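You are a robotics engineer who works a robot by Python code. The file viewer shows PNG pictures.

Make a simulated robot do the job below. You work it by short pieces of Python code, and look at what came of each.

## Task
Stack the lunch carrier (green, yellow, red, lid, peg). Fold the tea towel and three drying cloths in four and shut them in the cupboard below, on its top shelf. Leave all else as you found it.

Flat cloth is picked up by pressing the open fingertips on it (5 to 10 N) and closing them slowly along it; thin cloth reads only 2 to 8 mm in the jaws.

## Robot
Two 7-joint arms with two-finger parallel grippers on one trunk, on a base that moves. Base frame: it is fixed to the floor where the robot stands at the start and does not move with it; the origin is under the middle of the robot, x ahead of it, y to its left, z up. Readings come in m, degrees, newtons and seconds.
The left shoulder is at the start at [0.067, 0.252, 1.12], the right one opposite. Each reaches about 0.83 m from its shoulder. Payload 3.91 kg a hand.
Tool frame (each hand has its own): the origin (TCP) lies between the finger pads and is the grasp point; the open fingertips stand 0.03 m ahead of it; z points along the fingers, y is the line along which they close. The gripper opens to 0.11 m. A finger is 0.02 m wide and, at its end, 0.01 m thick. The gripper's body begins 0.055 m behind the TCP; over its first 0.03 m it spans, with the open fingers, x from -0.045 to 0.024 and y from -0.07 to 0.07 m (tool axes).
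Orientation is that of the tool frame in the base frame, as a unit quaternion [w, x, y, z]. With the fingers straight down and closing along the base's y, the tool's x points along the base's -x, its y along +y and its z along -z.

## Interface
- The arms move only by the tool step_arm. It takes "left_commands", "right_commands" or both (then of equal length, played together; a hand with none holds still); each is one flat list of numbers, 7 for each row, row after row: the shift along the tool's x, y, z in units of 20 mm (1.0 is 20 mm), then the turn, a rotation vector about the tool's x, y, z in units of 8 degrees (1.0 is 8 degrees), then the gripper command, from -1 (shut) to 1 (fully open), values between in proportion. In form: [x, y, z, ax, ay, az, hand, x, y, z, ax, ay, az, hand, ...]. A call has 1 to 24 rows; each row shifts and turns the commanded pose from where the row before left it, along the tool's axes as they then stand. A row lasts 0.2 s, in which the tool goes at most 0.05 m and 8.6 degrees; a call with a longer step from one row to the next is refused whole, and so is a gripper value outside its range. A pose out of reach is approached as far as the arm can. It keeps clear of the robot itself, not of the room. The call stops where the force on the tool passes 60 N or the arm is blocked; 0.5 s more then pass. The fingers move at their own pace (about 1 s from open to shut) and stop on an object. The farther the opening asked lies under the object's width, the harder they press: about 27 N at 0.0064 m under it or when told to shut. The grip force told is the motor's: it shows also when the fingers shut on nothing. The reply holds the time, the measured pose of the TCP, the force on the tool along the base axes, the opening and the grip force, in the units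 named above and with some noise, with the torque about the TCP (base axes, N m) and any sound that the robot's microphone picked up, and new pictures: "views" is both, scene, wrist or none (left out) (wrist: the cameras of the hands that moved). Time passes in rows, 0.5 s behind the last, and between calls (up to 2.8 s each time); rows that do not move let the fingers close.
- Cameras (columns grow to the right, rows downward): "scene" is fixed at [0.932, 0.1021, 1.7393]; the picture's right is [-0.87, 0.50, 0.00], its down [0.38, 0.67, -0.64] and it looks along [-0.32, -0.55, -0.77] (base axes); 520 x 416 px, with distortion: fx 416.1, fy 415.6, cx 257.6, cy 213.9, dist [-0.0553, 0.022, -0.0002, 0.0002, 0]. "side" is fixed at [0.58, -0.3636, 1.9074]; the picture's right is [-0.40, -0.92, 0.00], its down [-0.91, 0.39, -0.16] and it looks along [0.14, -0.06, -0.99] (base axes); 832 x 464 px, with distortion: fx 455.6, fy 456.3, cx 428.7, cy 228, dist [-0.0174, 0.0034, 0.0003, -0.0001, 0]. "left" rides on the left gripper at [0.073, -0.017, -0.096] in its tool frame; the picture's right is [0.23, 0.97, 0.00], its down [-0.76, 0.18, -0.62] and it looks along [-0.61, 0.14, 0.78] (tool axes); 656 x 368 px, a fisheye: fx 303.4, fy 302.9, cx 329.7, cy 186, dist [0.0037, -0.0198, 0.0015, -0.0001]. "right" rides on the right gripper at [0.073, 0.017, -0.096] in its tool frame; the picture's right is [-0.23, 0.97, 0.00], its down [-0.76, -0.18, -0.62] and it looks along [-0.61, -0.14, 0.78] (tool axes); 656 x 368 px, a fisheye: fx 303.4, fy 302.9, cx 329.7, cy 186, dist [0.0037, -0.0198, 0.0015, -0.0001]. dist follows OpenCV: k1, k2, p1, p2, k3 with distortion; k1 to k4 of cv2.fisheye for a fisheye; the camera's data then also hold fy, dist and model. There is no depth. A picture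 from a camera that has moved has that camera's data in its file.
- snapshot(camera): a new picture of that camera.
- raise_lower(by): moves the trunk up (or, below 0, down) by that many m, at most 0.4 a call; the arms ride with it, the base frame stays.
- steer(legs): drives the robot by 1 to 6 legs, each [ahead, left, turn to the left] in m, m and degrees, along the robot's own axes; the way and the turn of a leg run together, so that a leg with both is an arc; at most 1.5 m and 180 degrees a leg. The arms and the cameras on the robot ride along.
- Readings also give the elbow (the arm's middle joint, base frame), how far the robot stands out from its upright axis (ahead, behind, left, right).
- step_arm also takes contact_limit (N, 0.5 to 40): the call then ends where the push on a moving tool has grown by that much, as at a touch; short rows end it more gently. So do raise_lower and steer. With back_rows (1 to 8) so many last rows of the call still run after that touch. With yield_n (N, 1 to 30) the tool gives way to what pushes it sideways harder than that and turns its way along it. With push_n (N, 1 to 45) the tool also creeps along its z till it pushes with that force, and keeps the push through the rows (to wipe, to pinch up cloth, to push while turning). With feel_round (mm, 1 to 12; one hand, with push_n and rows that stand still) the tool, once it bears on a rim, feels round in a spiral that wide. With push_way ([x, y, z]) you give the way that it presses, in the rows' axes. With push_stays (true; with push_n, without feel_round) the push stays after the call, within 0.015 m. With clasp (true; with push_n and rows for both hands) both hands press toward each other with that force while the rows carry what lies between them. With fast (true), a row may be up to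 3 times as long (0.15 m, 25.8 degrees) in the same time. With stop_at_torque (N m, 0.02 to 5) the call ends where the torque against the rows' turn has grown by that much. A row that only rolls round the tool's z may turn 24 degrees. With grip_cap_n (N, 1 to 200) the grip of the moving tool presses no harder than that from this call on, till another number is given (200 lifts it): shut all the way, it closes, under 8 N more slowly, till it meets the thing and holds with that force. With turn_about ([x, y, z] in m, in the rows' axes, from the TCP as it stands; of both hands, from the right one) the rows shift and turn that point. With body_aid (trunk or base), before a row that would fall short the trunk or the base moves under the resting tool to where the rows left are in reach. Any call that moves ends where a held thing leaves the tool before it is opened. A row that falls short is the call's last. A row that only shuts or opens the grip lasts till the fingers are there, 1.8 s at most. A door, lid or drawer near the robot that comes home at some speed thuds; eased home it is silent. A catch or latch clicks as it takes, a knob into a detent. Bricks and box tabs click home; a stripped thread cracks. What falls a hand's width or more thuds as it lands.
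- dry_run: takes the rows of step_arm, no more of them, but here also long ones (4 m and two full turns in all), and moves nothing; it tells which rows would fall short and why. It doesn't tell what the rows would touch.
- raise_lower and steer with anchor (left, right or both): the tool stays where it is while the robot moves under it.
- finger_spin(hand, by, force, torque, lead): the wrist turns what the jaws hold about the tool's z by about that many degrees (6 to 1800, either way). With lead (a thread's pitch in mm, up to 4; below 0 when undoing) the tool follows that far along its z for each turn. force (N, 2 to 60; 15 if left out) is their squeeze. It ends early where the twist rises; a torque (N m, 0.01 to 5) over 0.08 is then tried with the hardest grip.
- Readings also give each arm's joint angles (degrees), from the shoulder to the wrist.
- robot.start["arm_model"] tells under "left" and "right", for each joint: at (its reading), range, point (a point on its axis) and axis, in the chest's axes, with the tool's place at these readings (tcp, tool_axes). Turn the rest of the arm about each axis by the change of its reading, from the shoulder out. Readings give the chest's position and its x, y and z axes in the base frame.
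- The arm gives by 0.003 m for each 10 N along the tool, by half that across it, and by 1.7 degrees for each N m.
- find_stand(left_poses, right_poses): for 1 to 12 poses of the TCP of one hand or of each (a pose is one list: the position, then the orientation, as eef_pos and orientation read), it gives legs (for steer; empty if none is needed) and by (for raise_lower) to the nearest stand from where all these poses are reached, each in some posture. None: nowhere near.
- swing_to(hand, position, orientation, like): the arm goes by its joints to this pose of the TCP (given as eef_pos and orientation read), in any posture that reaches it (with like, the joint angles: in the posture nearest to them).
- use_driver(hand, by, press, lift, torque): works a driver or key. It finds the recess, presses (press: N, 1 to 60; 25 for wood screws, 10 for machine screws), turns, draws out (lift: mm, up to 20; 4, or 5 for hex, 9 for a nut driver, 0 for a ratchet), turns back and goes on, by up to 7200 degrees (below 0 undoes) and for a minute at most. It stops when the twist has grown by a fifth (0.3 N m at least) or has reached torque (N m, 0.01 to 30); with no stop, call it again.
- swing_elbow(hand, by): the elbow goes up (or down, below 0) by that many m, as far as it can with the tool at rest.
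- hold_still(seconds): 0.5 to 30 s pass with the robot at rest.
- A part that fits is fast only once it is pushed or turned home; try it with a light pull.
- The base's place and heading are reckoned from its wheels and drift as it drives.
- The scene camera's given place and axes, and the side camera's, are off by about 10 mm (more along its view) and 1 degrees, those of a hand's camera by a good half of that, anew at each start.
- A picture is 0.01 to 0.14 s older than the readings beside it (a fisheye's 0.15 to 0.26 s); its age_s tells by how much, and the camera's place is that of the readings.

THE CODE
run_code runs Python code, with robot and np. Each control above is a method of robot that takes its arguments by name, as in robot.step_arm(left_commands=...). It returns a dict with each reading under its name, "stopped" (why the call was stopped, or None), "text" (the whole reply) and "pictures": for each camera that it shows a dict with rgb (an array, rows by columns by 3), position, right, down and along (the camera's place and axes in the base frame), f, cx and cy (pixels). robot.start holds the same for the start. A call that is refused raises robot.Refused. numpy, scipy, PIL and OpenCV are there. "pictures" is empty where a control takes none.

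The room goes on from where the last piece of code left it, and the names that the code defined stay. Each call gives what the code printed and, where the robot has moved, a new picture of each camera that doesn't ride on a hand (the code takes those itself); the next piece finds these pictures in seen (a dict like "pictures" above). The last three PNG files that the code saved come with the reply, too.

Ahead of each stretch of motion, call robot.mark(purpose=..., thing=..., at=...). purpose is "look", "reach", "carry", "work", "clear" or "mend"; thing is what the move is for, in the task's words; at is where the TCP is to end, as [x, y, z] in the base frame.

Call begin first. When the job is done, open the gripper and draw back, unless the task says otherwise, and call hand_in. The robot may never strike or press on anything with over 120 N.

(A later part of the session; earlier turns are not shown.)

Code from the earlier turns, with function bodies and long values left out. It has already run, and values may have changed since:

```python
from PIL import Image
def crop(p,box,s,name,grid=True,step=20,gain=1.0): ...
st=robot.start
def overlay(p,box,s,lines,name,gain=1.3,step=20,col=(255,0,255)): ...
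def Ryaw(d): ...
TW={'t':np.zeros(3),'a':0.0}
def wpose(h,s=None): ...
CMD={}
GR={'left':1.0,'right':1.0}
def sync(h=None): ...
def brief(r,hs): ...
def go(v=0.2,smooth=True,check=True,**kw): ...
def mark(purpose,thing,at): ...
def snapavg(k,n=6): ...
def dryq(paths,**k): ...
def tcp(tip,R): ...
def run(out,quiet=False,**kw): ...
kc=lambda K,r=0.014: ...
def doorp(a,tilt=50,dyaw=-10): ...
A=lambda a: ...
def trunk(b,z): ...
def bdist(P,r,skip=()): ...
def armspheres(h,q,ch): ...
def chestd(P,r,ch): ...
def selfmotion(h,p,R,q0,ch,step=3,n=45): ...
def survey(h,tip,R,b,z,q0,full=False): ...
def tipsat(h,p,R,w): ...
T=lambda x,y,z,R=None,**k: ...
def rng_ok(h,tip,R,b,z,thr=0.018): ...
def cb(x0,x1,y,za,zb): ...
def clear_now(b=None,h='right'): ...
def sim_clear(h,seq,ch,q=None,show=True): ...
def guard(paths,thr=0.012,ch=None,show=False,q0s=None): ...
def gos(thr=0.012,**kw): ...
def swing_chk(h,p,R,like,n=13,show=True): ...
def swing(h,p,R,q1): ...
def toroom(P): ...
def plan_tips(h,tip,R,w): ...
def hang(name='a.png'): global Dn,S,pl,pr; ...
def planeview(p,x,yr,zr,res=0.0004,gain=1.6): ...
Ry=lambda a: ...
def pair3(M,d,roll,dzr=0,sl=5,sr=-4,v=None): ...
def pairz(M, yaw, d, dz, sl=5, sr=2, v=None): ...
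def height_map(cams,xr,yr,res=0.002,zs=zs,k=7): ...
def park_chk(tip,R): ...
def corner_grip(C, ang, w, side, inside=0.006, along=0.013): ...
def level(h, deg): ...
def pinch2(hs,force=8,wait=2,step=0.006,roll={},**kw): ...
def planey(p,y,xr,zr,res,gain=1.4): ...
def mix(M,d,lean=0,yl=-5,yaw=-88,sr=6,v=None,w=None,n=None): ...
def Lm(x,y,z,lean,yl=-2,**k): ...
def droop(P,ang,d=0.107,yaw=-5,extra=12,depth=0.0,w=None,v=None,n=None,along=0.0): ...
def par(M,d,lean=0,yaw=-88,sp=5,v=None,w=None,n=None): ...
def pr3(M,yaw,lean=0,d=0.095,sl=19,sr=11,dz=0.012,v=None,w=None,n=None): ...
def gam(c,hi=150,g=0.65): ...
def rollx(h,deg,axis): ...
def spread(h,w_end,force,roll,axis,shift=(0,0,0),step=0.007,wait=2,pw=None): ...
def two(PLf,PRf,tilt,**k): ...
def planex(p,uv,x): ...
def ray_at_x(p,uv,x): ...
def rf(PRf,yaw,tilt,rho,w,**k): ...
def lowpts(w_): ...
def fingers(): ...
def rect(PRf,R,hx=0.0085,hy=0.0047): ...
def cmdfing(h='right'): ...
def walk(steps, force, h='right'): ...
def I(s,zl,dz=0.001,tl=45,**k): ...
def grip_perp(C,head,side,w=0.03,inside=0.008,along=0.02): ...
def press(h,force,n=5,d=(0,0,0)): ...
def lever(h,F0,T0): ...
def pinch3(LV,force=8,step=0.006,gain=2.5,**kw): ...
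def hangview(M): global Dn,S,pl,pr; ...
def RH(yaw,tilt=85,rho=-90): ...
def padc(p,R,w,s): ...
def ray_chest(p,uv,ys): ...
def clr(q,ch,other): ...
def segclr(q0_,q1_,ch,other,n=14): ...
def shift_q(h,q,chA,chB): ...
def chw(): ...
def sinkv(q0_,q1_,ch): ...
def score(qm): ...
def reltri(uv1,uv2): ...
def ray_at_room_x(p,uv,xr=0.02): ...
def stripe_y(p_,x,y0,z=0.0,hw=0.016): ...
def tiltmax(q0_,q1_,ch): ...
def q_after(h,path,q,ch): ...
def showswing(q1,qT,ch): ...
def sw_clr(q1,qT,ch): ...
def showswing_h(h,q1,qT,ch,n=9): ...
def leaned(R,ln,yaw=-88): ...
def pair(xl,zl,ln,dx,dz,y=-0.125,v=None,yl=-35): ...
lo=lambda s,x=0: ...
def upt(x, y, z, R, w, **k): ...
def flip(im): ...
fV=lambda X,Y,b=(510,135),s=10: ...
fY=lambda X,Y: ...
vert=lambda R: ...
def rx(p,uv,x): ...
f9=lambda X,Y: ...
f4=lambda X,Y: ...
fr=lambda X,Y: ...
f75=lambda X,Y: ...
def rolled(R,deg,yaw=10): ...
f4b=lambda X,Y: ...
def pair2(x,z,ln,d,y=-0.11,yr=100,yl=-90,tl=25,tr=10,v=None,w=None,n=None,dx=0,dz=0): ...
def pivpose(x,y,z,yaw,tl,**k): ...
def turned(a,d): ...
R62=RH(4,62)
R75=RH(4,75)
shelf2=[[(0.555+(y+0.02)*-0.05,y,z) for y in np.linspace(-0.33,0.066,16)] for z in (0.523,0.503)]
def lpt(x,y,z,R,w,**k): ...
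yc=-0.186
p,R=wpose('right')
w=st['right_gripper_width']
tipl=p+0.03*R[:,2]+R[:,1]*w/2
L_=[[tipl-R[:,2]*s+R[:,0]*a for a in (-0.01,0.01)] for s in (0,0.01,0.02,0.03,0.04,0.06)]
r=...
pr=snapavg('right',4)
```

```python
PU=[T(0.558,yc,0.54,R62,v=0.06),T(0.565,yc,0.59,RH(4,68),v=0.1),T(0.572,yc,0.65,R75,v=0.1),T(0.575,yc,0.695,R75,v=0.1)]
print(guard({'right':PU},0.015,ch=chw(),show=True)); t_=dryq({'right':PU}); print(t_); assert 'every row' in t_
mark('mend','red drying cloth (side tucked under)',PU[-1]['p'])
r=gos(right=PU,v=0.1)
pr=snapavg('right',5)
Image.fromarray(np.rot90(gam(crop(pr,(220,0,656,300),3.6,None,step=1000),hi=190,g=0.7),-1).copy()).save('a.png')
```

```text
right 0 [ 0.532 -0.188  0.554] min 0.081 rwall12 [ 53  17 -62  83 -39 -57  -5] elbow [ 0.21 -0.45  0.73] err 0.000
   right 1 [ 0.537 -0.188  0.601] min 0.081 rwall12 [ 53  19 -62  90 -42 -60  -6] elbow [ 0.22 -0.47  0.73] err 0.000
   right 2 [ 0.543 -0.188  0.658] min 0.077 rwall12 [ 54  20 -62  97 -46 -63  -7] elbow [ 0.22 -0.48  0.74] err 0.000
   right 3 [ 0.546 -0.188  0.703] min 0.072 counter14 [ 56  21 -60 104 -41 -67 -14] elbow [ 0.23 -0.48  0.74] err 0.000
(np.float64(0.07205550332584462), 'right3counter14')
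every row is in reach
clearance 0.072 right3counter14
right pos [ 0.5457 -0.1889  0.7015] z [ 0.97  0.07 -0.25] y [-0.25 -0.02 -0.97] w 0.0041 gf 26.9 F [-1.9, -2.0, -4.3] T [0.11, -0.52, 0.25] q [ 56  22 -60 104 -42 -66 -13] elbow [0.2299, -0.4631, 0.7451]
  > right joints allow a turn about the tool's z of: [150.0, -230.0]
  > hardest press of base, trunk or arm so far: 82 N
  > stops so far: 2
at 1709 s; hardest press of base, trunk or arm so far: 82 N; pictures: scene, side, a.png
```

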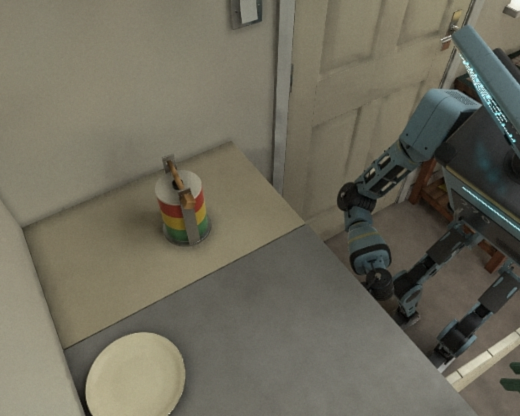

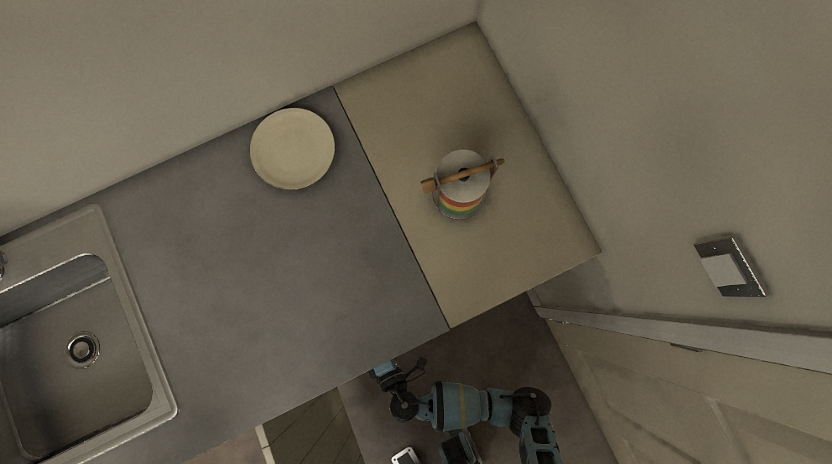

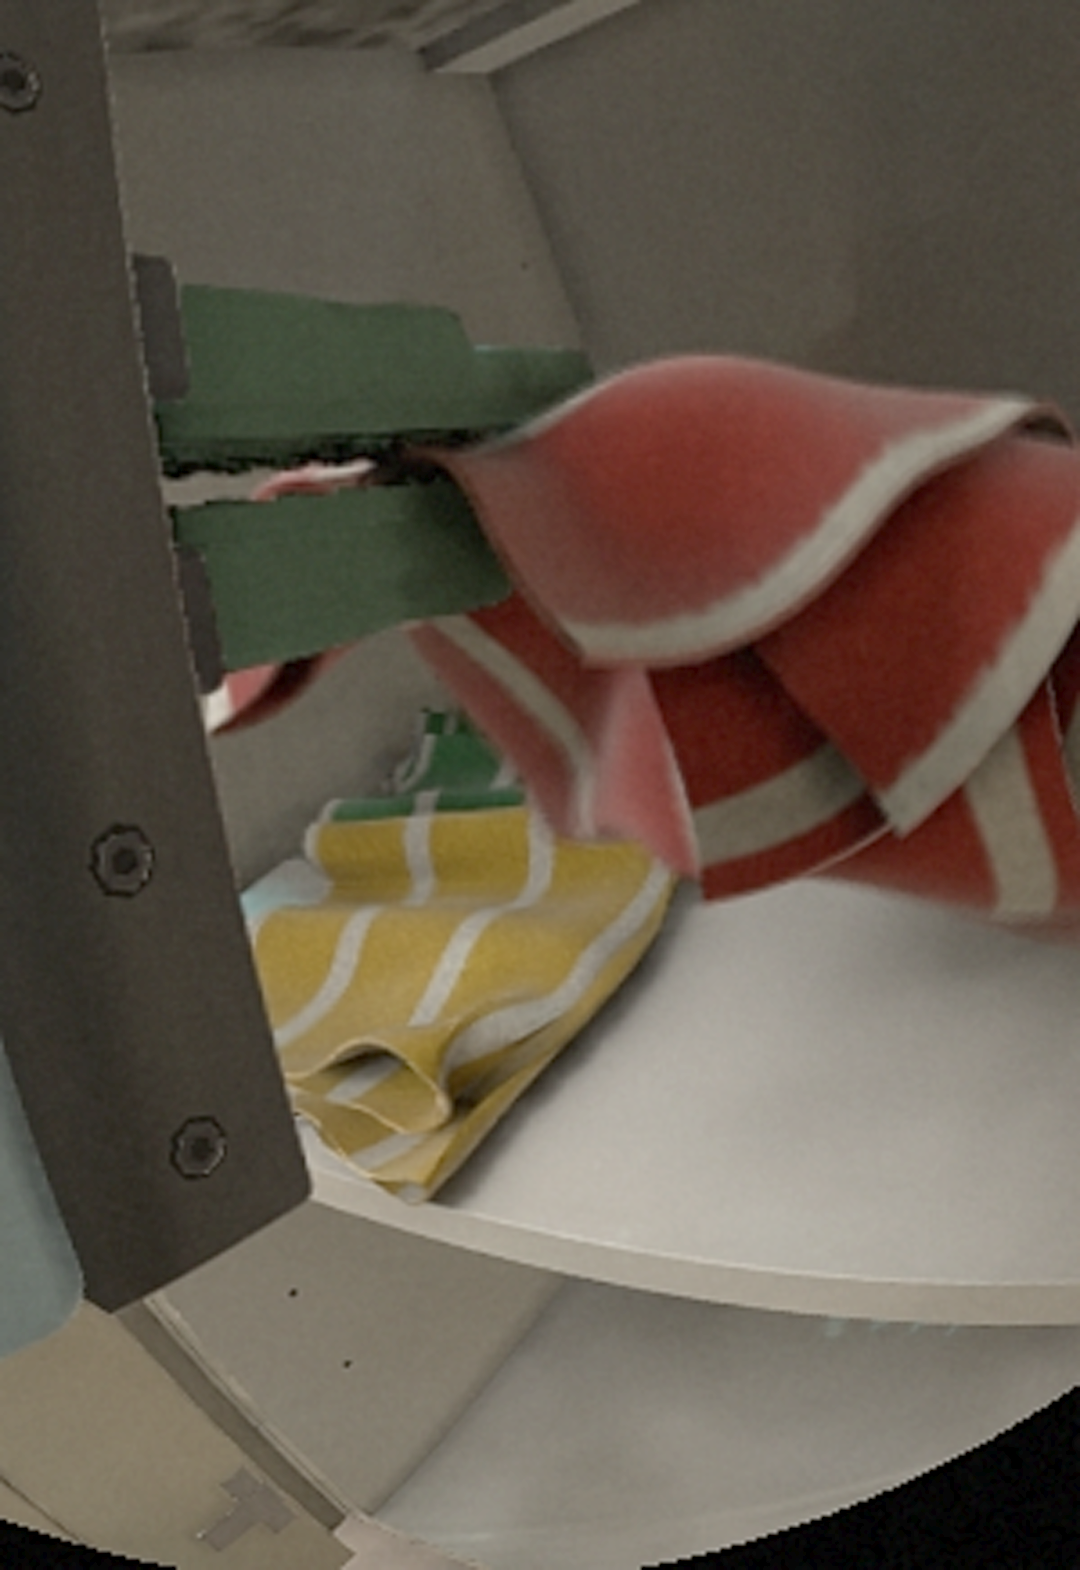

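```python
pr=snapavg('right',10)
Image.fromarray(np.rot90(gam(crop(pr,(300,0,500,200),8,None,step=1000),hi=170,g=0.7),-1).copy()).save('a.png')
for X,Y in ((560,830),(690,875),(830,875),(1075,940),(410,630)):
    uv=np.array([220+Y/3.6,300-X/3.6]); print((X,Y),[rx(pr,uv,x) for x in (0.58,0.61,0.64)])
print(pr['position'])
```

```text
(560, 830) [array([ 0.58 , -0.158,  0.627]), array([ 0.61 , -0.131,  0.606]), array([ 0.64 , -0.104,  0.586])]
(690, 875) [array([ 0.58 , -0.181,  0.618]), array([ 0.61 , -0.16 ,  0.596]), array([ 0.64 , -0.138,  0.573])]
(830, 875) [array([ 0.58 , -0.206,  0.618]), array([ 0.61 , -0.19 ,  0.596]), array([ 0.64 , -0.175,  0.573])]
(1075, 940) [array([ 0.58 , -0.243,  0.604]), array([ 0.61 , -0.236,  0.578]), array([ 0.64 , -0.229,  0.552])]
(410, 630) [array([ 0.58 , -0.141,  0.667]), array([ 0.61 , -0.11 ,  0.656]), array([ 0.64 , -0.08 ,  0.645])]
[ 0.4525 -0.2719  0.7147]
at 1710 s; hardest press of base, trunk or arm so far: 82 N; pictures: a.png
```

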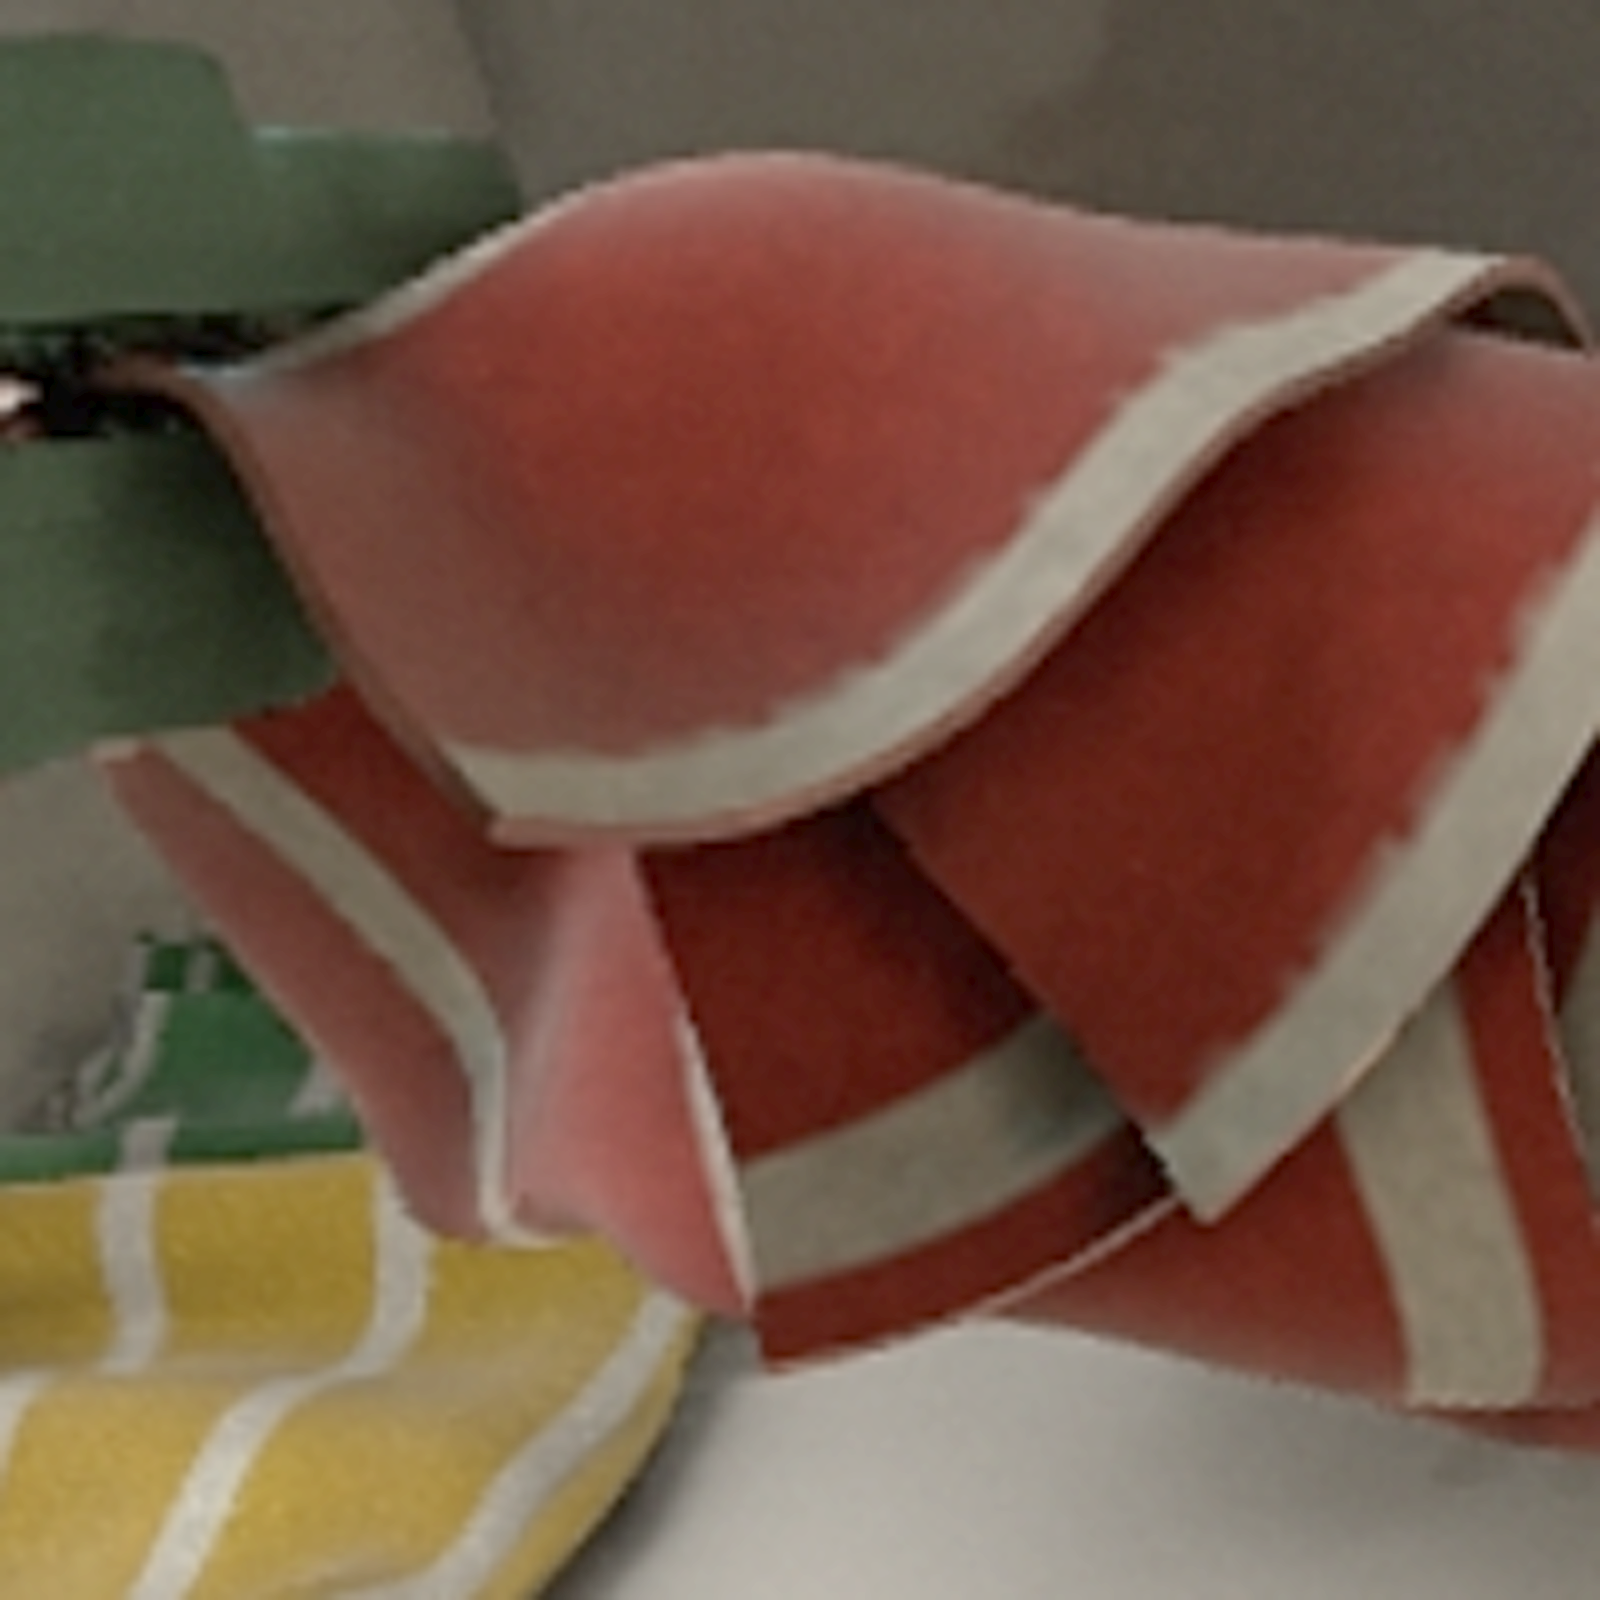

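```python
yc=-0.2
PI=[T(0.635,yc,0.69,R75),T(0.628,yc,0.655,R75,v=0.08),T(0.598,yc,0.604,R75,v=0.08),T(0.572,yc,0.57,R75,v=0.08)]
print(guard({'right':PI},0.015,ch=chw(),show=True)); t_=dryq({'right':PI}); print(t_); assert 'every row' in t_
mark('carry','red drying cloth',tcp((0.556,yc,0.54),R62))
r=gos(right=PI,v=0.12)
pr=snapavg('right',5)
Image.fromarray(np.rot90(gam(overlay(pr,(180,0,560,280),4,shelf2,None,gain=1.0,step=1000),hi=190,g=0.7),-1).copy()).save('a.png')
```

```text
right 0 [ 0.606 -0.202  0.698] min 0.028 rwall12 [ 62  21 -58  95 -37 -59 -12] elbow [ 0.26 -0.48  0.76] err 0.000
   right 1 [ 0.599 -0.202  0.663] min 0.029 rwall12 [ 60  20 -59  90 -42 -57  -7] elbow [ 0.25 -0.47  0.75] err 0.000
   right 2 [ 0.569 -0.202  0.612] min 0.038 rwall12 [ 55  19 -61  85 -50 -55   1] elbow [ 0.23 -0.47  0.74] err 0.000
   right 3 [ 0.543 -0.202  0.578] min 0.059 rwall12 [ 52  18 -63  82 -56 -55   7] elbow [ 0.21 -0.46  0.73] err 0.000
(np.float64(0.027931668793515045), 'right0rwall12')
every row is in reach
clearance 0.028 right0rwall12
right pos [ 0.5444 -0.202   0.5761] z [ 0.97  0.07 -0.25] y [-0.25 -0.01 -0.97] w 0.0041 gf 27.1 F [-1.9, -1.6, -3.8] T [0.12, -0.5, 0.22] q [ 52  18 -63  81 -57 -55   8] elbow [0.209, -0.4451, 0.7299]
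  > right joints allow a turn about the tool's z of: [180.0, -230.0]
  > hardest press of base, trunk or arm so far: 82 N
  > stops so far: 2
at 1713 s; hardest press of base, trunk or arm so far: 82 N; pictures: scene, side, a.png
```

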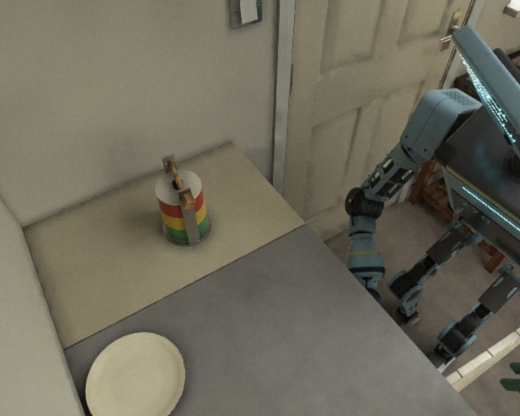

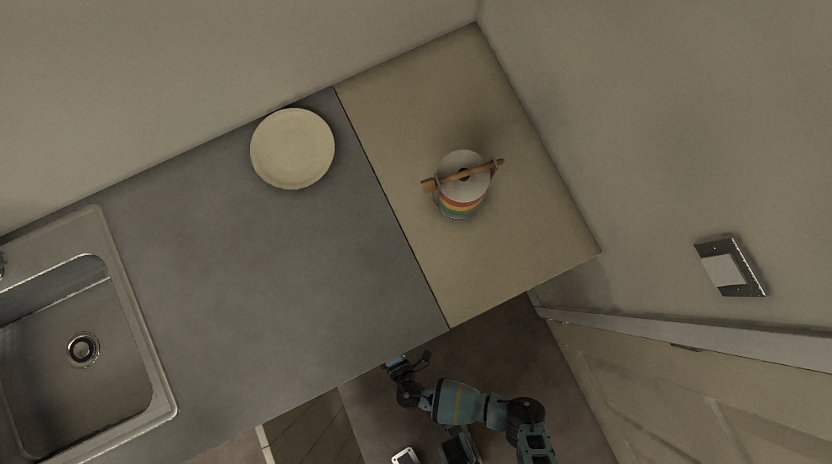

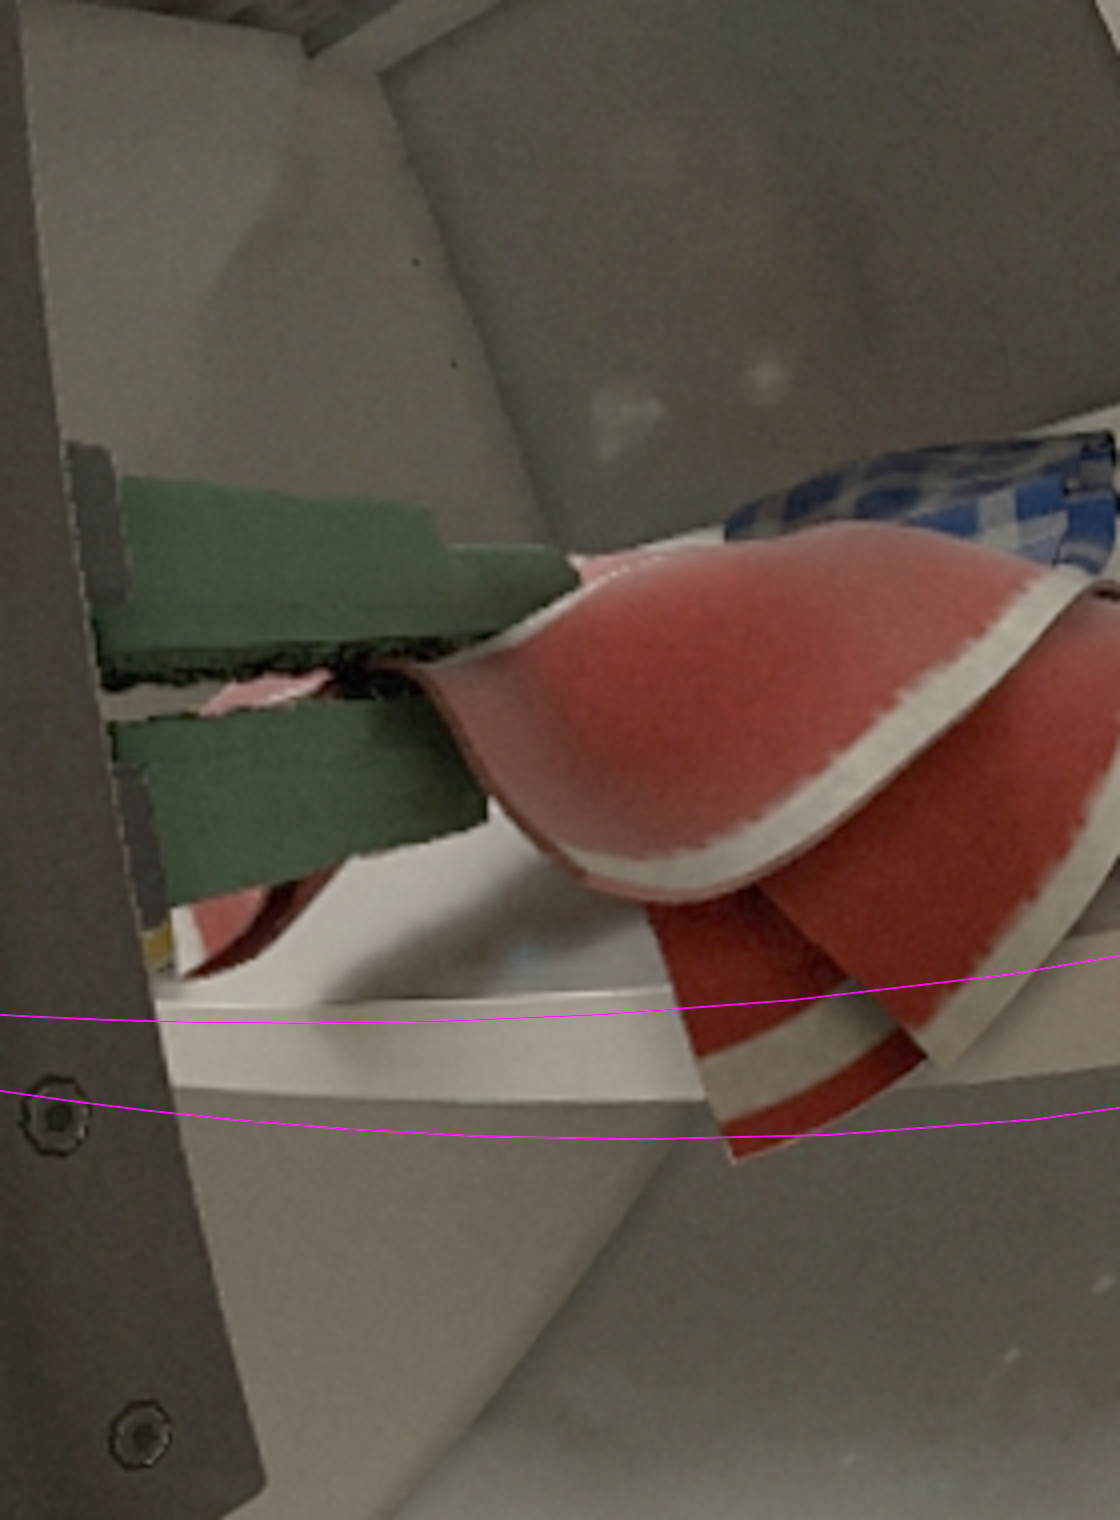

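```python
import linecache
ks=[k for k in linecache.cache if k.startswith('code')]
src={k:''.join(linecache.cache[k][2]) for k in ks}
nums=sorted(int(k[4:]) for k in ks if k[4:].isdigit())
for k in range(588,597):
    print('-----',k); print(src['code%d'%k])
print(brief() if callable(brief) and brief.__code__.co_argcount==0 else '')
pr=snapavg('right',5)
Image.fromarray(np.rot90(gam(overlay(pr,(180,0,560,280),4,shelf2,None,gain=1.0,step=1000),hi=190,g=0.7),-1).copy()).save('a.png')
```

```text
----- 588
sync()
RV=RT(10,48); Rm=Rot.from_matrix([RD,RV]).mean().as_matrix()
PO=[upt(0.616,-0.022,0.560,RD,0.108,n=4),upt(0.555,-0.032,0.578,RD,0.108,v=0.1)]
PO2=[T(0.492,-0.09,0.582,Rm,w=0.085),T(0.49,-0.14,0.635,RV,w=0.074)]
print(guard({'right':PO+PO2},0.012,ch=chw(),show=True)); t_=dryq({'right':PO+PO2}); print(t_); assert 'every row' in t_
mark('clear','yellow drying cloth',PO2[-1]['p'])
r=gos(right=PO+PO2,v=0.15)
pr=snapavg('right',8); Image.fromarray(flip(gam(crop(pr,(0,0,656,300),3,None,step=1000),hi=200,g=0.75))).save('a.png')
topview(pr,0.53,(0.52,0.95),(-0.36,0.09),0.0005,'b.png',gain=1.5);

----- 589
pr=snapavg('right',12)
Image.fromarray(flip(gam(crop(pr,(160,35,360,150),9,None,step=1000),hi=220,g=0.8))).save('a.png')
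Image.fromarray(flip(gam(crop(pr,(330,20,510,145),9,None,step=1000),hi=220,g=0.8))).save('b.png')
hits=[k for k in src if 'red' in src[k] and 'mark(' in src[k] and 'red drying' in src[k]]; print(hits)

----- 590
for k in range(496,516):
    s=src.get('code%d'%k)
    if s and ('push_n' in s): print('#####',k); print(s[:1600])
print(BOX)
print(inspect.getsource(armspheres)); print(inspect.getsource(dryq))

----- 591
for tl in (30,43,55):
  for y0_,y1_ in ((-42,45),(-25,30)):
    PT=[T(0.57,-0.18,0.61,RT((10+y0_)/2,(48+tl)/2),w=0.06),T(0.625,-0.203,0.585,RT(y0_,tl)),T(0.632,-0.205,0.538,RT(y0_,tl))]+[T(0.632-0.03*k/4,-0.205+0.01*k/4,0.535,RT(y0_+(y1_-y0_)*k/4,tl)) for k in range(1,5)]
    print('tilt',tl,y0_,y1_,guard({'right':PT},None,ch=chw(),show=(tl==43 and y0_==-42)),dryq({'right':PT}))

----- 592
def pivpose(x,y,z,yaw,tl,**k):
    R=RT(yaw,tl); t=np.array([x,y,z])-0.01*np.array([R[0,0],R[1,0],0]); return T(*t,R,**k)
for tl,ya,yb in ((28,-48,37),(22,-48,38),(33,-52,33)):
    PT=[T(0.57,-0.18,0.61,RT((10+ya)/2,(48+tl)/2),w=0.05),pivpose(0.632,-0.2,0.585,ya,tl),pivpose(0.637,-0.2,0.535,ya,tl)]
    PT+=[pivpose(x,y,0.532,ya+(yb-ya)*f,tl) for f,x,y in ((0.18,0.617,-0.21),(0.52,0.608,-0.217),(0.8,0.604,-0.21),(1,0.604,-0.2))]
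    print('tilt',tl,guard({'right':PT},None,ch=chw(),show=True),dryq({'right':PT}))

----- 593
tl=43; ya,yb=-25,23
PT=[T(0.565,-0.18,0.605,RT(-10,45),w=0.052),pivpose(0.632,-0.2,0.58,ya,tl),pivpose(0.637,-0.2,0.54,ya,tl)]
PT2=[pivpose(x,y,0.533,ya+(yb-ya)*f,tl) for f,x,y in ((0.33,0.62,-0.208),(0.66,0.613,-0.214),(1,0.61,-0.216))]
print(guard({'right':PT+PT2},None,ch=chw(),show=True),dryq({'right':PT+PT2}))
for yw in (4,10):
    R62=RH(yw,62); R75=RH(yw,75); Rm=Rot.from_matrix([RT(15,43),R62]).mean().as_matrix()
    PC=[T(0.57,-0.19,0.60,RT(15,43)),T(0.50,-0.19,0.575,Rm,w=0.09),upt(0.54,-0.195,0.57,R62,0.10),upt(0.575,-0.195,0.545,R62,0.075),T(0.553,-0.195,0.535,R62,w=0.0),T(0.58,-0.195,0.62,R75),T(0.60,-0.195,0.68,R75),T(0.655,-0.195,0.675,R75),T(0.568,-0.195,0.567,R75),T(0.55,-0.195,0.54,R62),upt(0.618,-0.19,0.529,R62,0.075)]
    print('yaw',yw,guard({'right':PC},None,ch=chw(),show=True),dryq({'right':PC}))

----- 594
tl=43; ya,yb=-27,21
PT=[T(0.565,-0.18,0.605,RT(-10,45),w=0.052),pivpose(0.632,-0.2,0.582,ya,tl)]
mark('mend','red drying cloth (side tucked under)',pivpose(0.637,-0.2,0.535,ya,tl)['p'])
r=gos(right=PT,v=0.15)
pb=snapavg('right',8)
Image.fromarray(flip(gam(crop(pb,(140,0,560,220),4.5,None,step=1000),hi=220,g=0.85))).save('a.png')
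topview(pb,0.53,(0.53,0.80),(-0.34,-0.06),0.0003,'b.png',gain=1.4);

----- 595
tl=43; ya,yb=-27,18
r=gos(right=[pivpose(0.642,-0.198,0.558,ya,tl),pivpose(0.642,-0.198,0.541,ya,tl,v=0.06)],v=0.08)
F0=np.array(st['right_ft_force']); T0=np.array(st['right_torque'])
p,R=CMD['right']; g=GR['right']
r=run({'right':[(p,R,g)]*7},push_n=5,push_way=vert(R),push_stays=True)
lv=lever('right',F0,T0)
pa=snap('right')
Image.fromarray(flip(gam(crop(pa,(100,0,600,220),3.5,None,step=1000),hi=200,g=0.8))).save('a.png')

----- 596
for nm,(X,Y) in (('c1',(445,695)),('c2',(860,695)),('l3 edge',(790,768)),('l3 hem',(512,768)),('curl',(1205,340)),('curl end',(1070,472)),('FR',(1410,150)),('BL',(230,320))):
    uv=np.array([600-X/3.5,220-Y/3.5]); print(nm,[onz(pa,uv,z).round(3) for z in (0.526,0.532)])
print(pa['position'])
at 1713 s; hardest press of base, trunk or arm so far: 82 N; pictures: a.png
```

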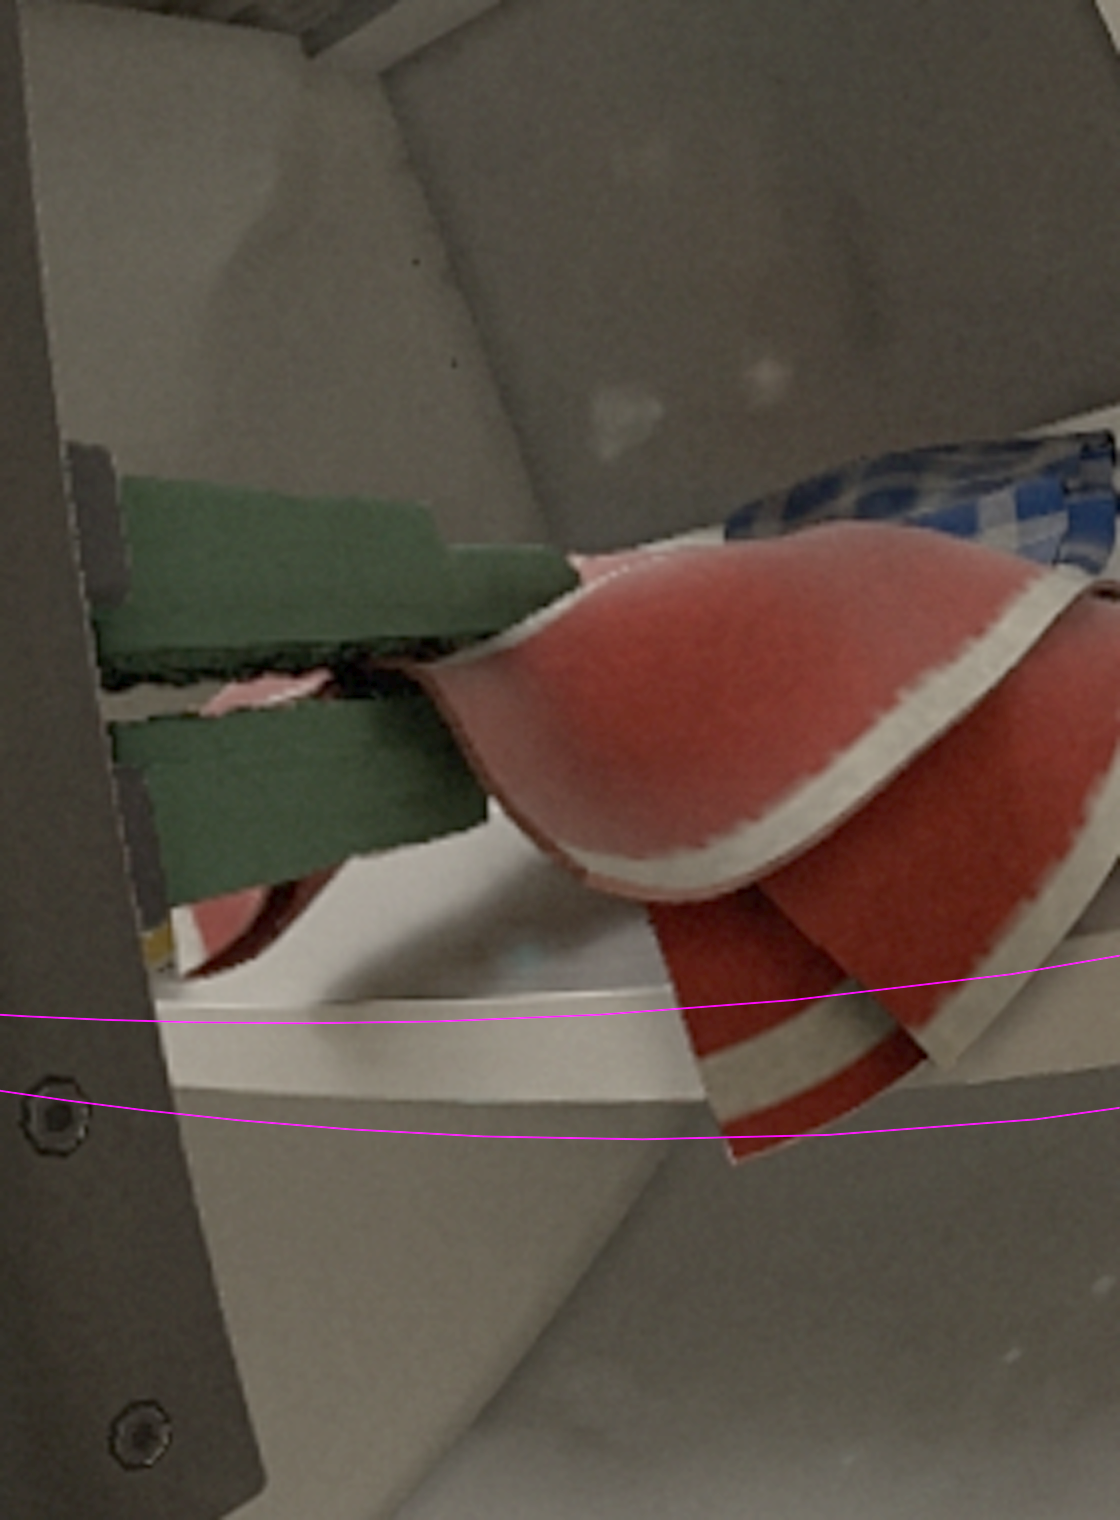

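```python
yc=-0.2
PJ=[T(0.552,yc,0.557,RH(4,70),v=0.06),T(0.556,yc,0.54,R62,v=0.05)]
print(guard({'right':PJ},0.012,ch=chw(),show=True)); t_=dryq({'right':PJ}); print(t_); assert 'every row' in t_
mark('carry','red drying cloth',PJ[-1]['p'])
r=gos(right=PJ,v=0.1,contact_limit=6)
pr=snapavg('right',4)
Image.fromarray(np.rot90(gam(overlay(pr,(150,0,560,280),4,shelf2,None,gain=1.0,step=1000),hi=200,g=0.7),-1).copy()).save('a.png')
```

```text
right 0 [ 0.524 -0.202  0.567] min 0.077 rwall12 [ 50  19 -63  85 -50 -57   3] elbow [ 0.2  -0.47  0.73] err 0.000
   right 1 [ 0.53  -0.202  0.554] min 0.077 rwall12 [ 52  19 -62  85 -38 -56  -5] elbow [ 0.21 -0.47  0.73] err 0.000
(np.float64(0.07661033206168649), 'right0rwall12')
every row is in reach
clearance 0.077 right1rwall12
right pos [ 0.5308 -0.2017  0.5531] z [ 0.88  0.06 -0.46] y [-0.46 -0.03 -0.89] w 0.0039 gf 26.9 F [-2.0, -2.1, -3.7] T [0.18, -0.6, 0.25] q [ 52  19 -62  85 -39 -56  -5] elbow [0.2079, -0.448, 0.7308]
  > right joints allow a turn about the tool's z of: [150.0, -230.0]
  > hardest press of base, trunk or arm so far: 82 N
  > stops so far: 2
at 1715 s; hardest press of base, trunk or arm so far: 82 N; pictures: scene, side, a.png
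```

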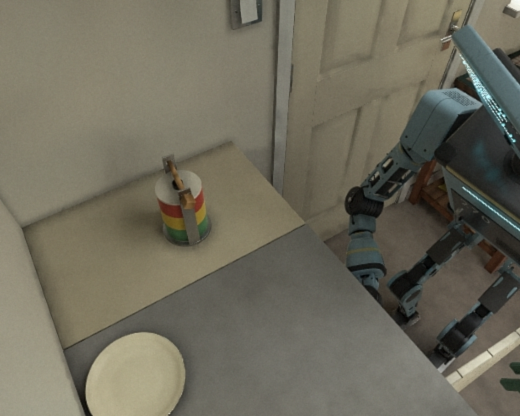

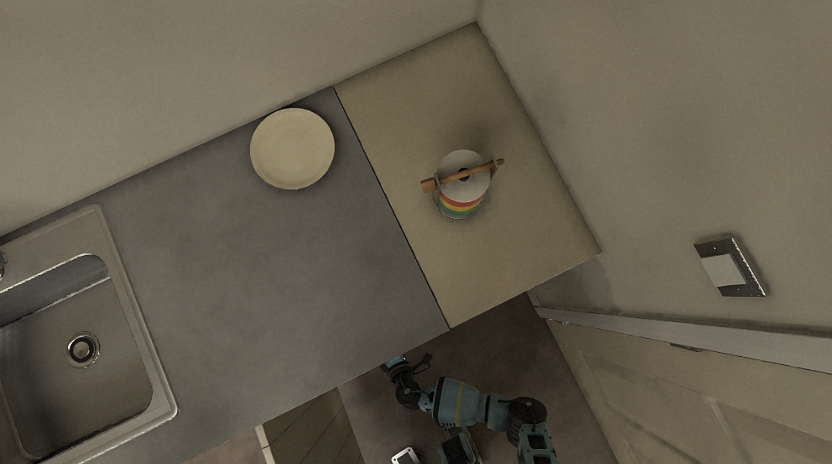

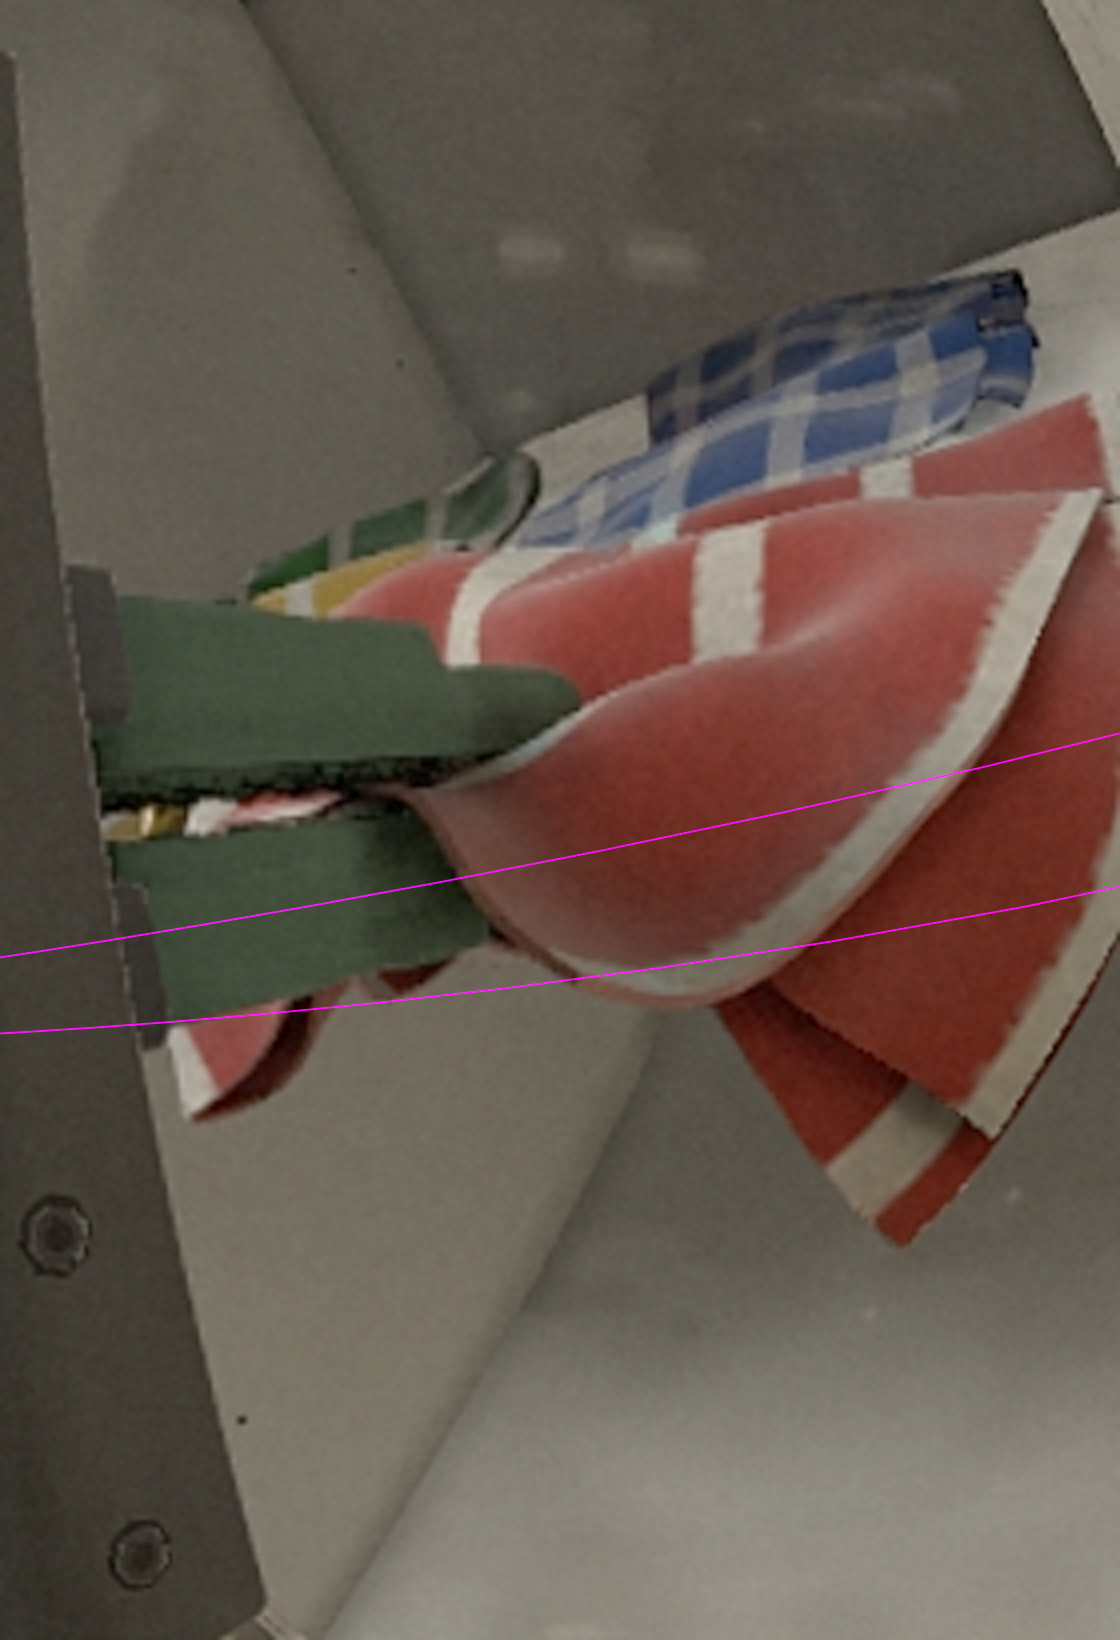

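```python
PK=[upt(0.566,yc,0.540,R62,0.03,n=3),upt(0.578,yc,0.539,R62,0.075,n=5),upt(0.588,yc,0.533,R62,0.075,n=2)]
mark('work','red drying cloth',upt(0.624,yc,0.528,R62,0.075)['p'])
F0=np.array(st['right_ft_force'])
r=gos(right=PK,v=0.06,contact_limit=8,smooth=False)
pr=snapavg('right',4)
Image.fromarray(np.rot90(gam(overlay(pr,(120,0,620,280),3.2,shelf2,None,gain=1.0,step=1000),hi=200,g=0.7),-1).copy()).save('a.png')
print(np.array(st['right_ft_force'])-F0)
```

```text
clearance 0.064 right2rwall12
right pos [ 0.5449 -0.2031  0.5136] z [ 0.89  0.06 -0.46] y [-0.46 -0.03 -0.89] w 0.0759 gf 1.3 F [-2.8, -2.1, -0.5] T [0.18, -0.7, 0.25] q [ 53  15 -62  73 -45 -50   3] elbow [0.2119, -0.4261, 0.728]
  > right joints allow a turn about the tool's z of: [170.0, -230.0]
  > hardest press of base, trunk or arm so far: 82 N
  > stops so far: 2
[-0.8  0.   3.2]
at 1718 s; hardest press of base, trunk or arm so far: 82 N; pictures: scene, side, a.png
```

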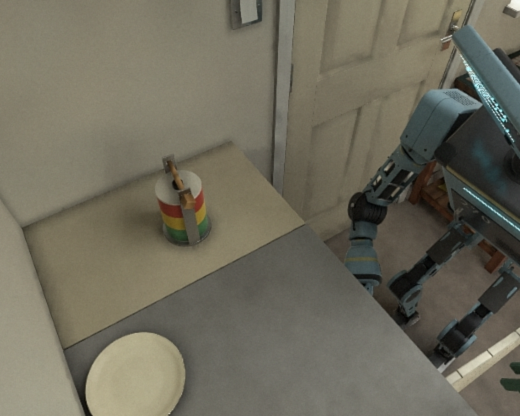

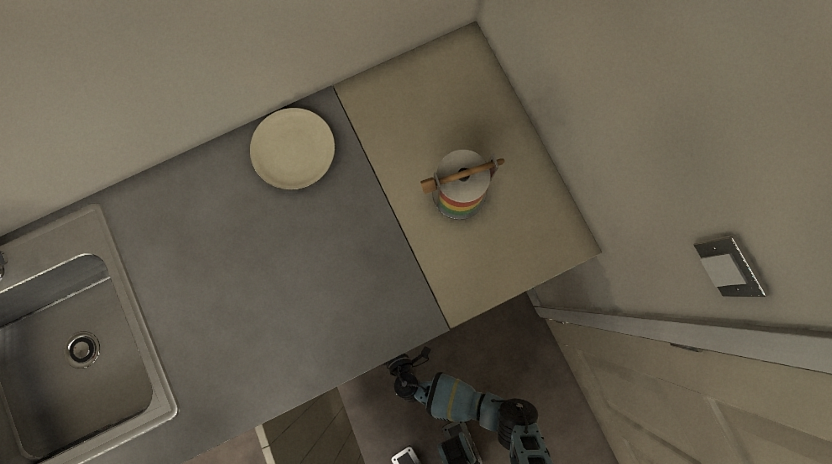

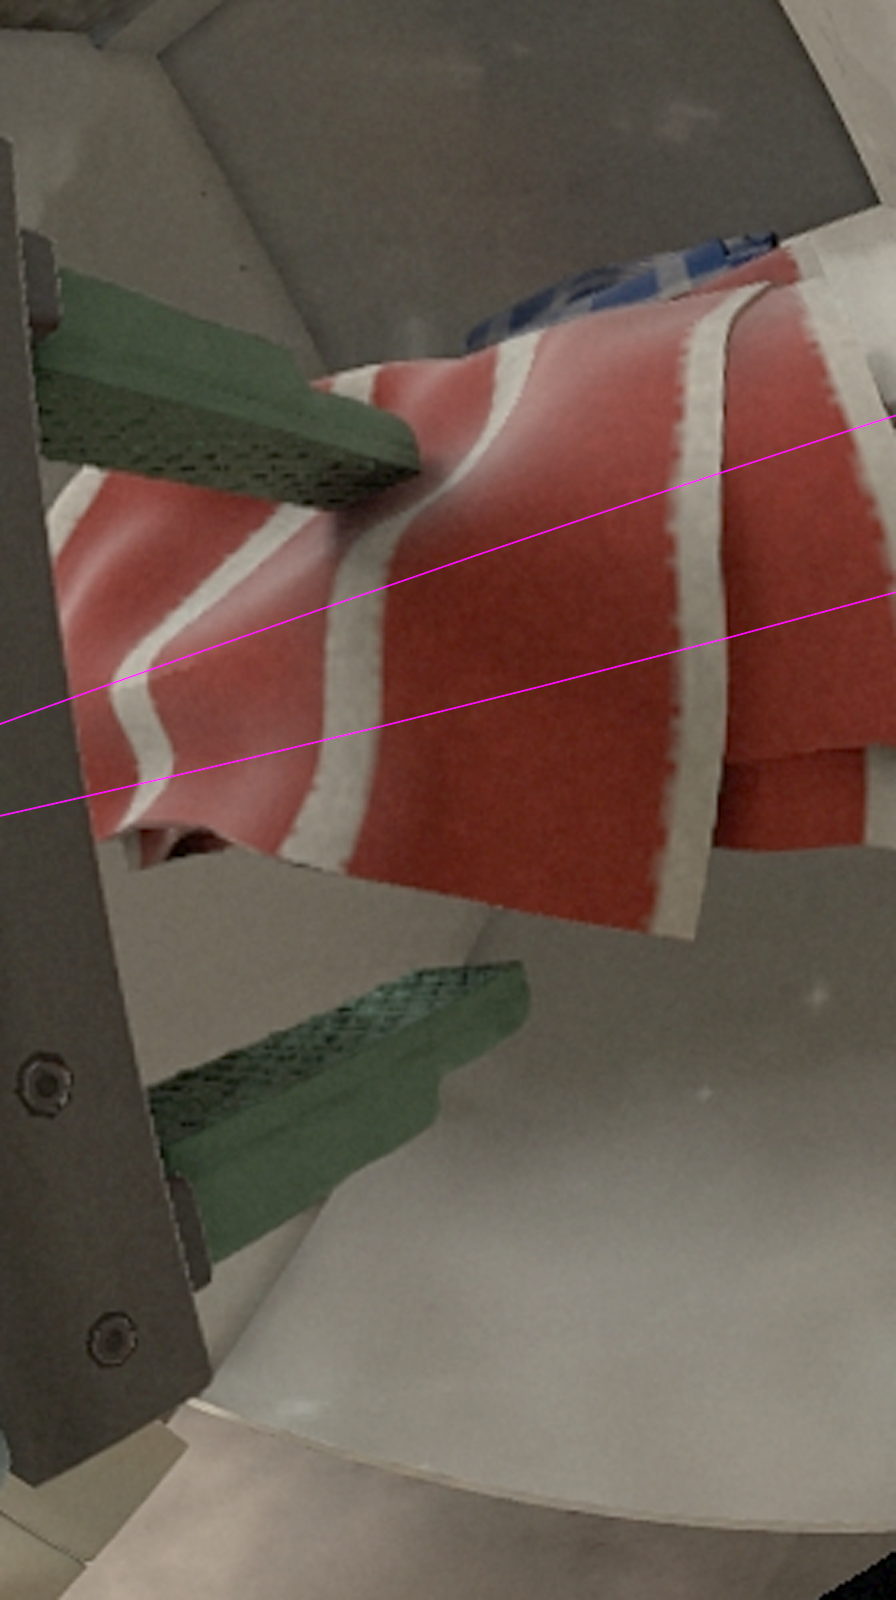

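```python
p,R=CMD['right']; g=GR['right']; dd=Ryaw(-TW['a'])@np.array([0.040,0.0,0])
L=[(p,R,g)]*4+[(p+dd*k/7,R,g) for k in range(1,8)]
r=run({'right':L},push_n=1.5,push_way=vert(R))
pr=snapavg('right',4)
Image.fromarray(np.rot90(gam(overlay(pr,(80,0,620,280),3.0,shelf2,None,gain=1.0,step=1000),hi=200,g=0.7),-1).copy()).save('a.png')
print(np.array(st['right_ft_force'])-F0)
p,R=wpose('right'); print('upper tip',p+0.03*R[:,2]-R[:,1]*0.0375)
```

```text
right pos [ 0.5843 -0.202   0.5124] z [ 0.89  0.06 -0.45] y [-0.45 -0.03 -0.89] w 0.0762 gf 2.3 F [-3.4, -1.8, 1.8] T [0.17, -0.85, 0.22] q [ 57  12 -60  64 -45 -44   4] elbow [0.2349, -0.4072, 0.736]
  > right joints allow a turn about the tool's z of: [170.0, -230.0]
  > hardest press of base, trunk or arm so far: 82 N
  > stops so far: 2
[-1.4  0.3  5.5]
upper tip [ 0.6279 -0.1991  0.5324]
at 1720 s; hardest press of base, trunk or arm so far: 82 N; pictures: scene, side, a.png
```

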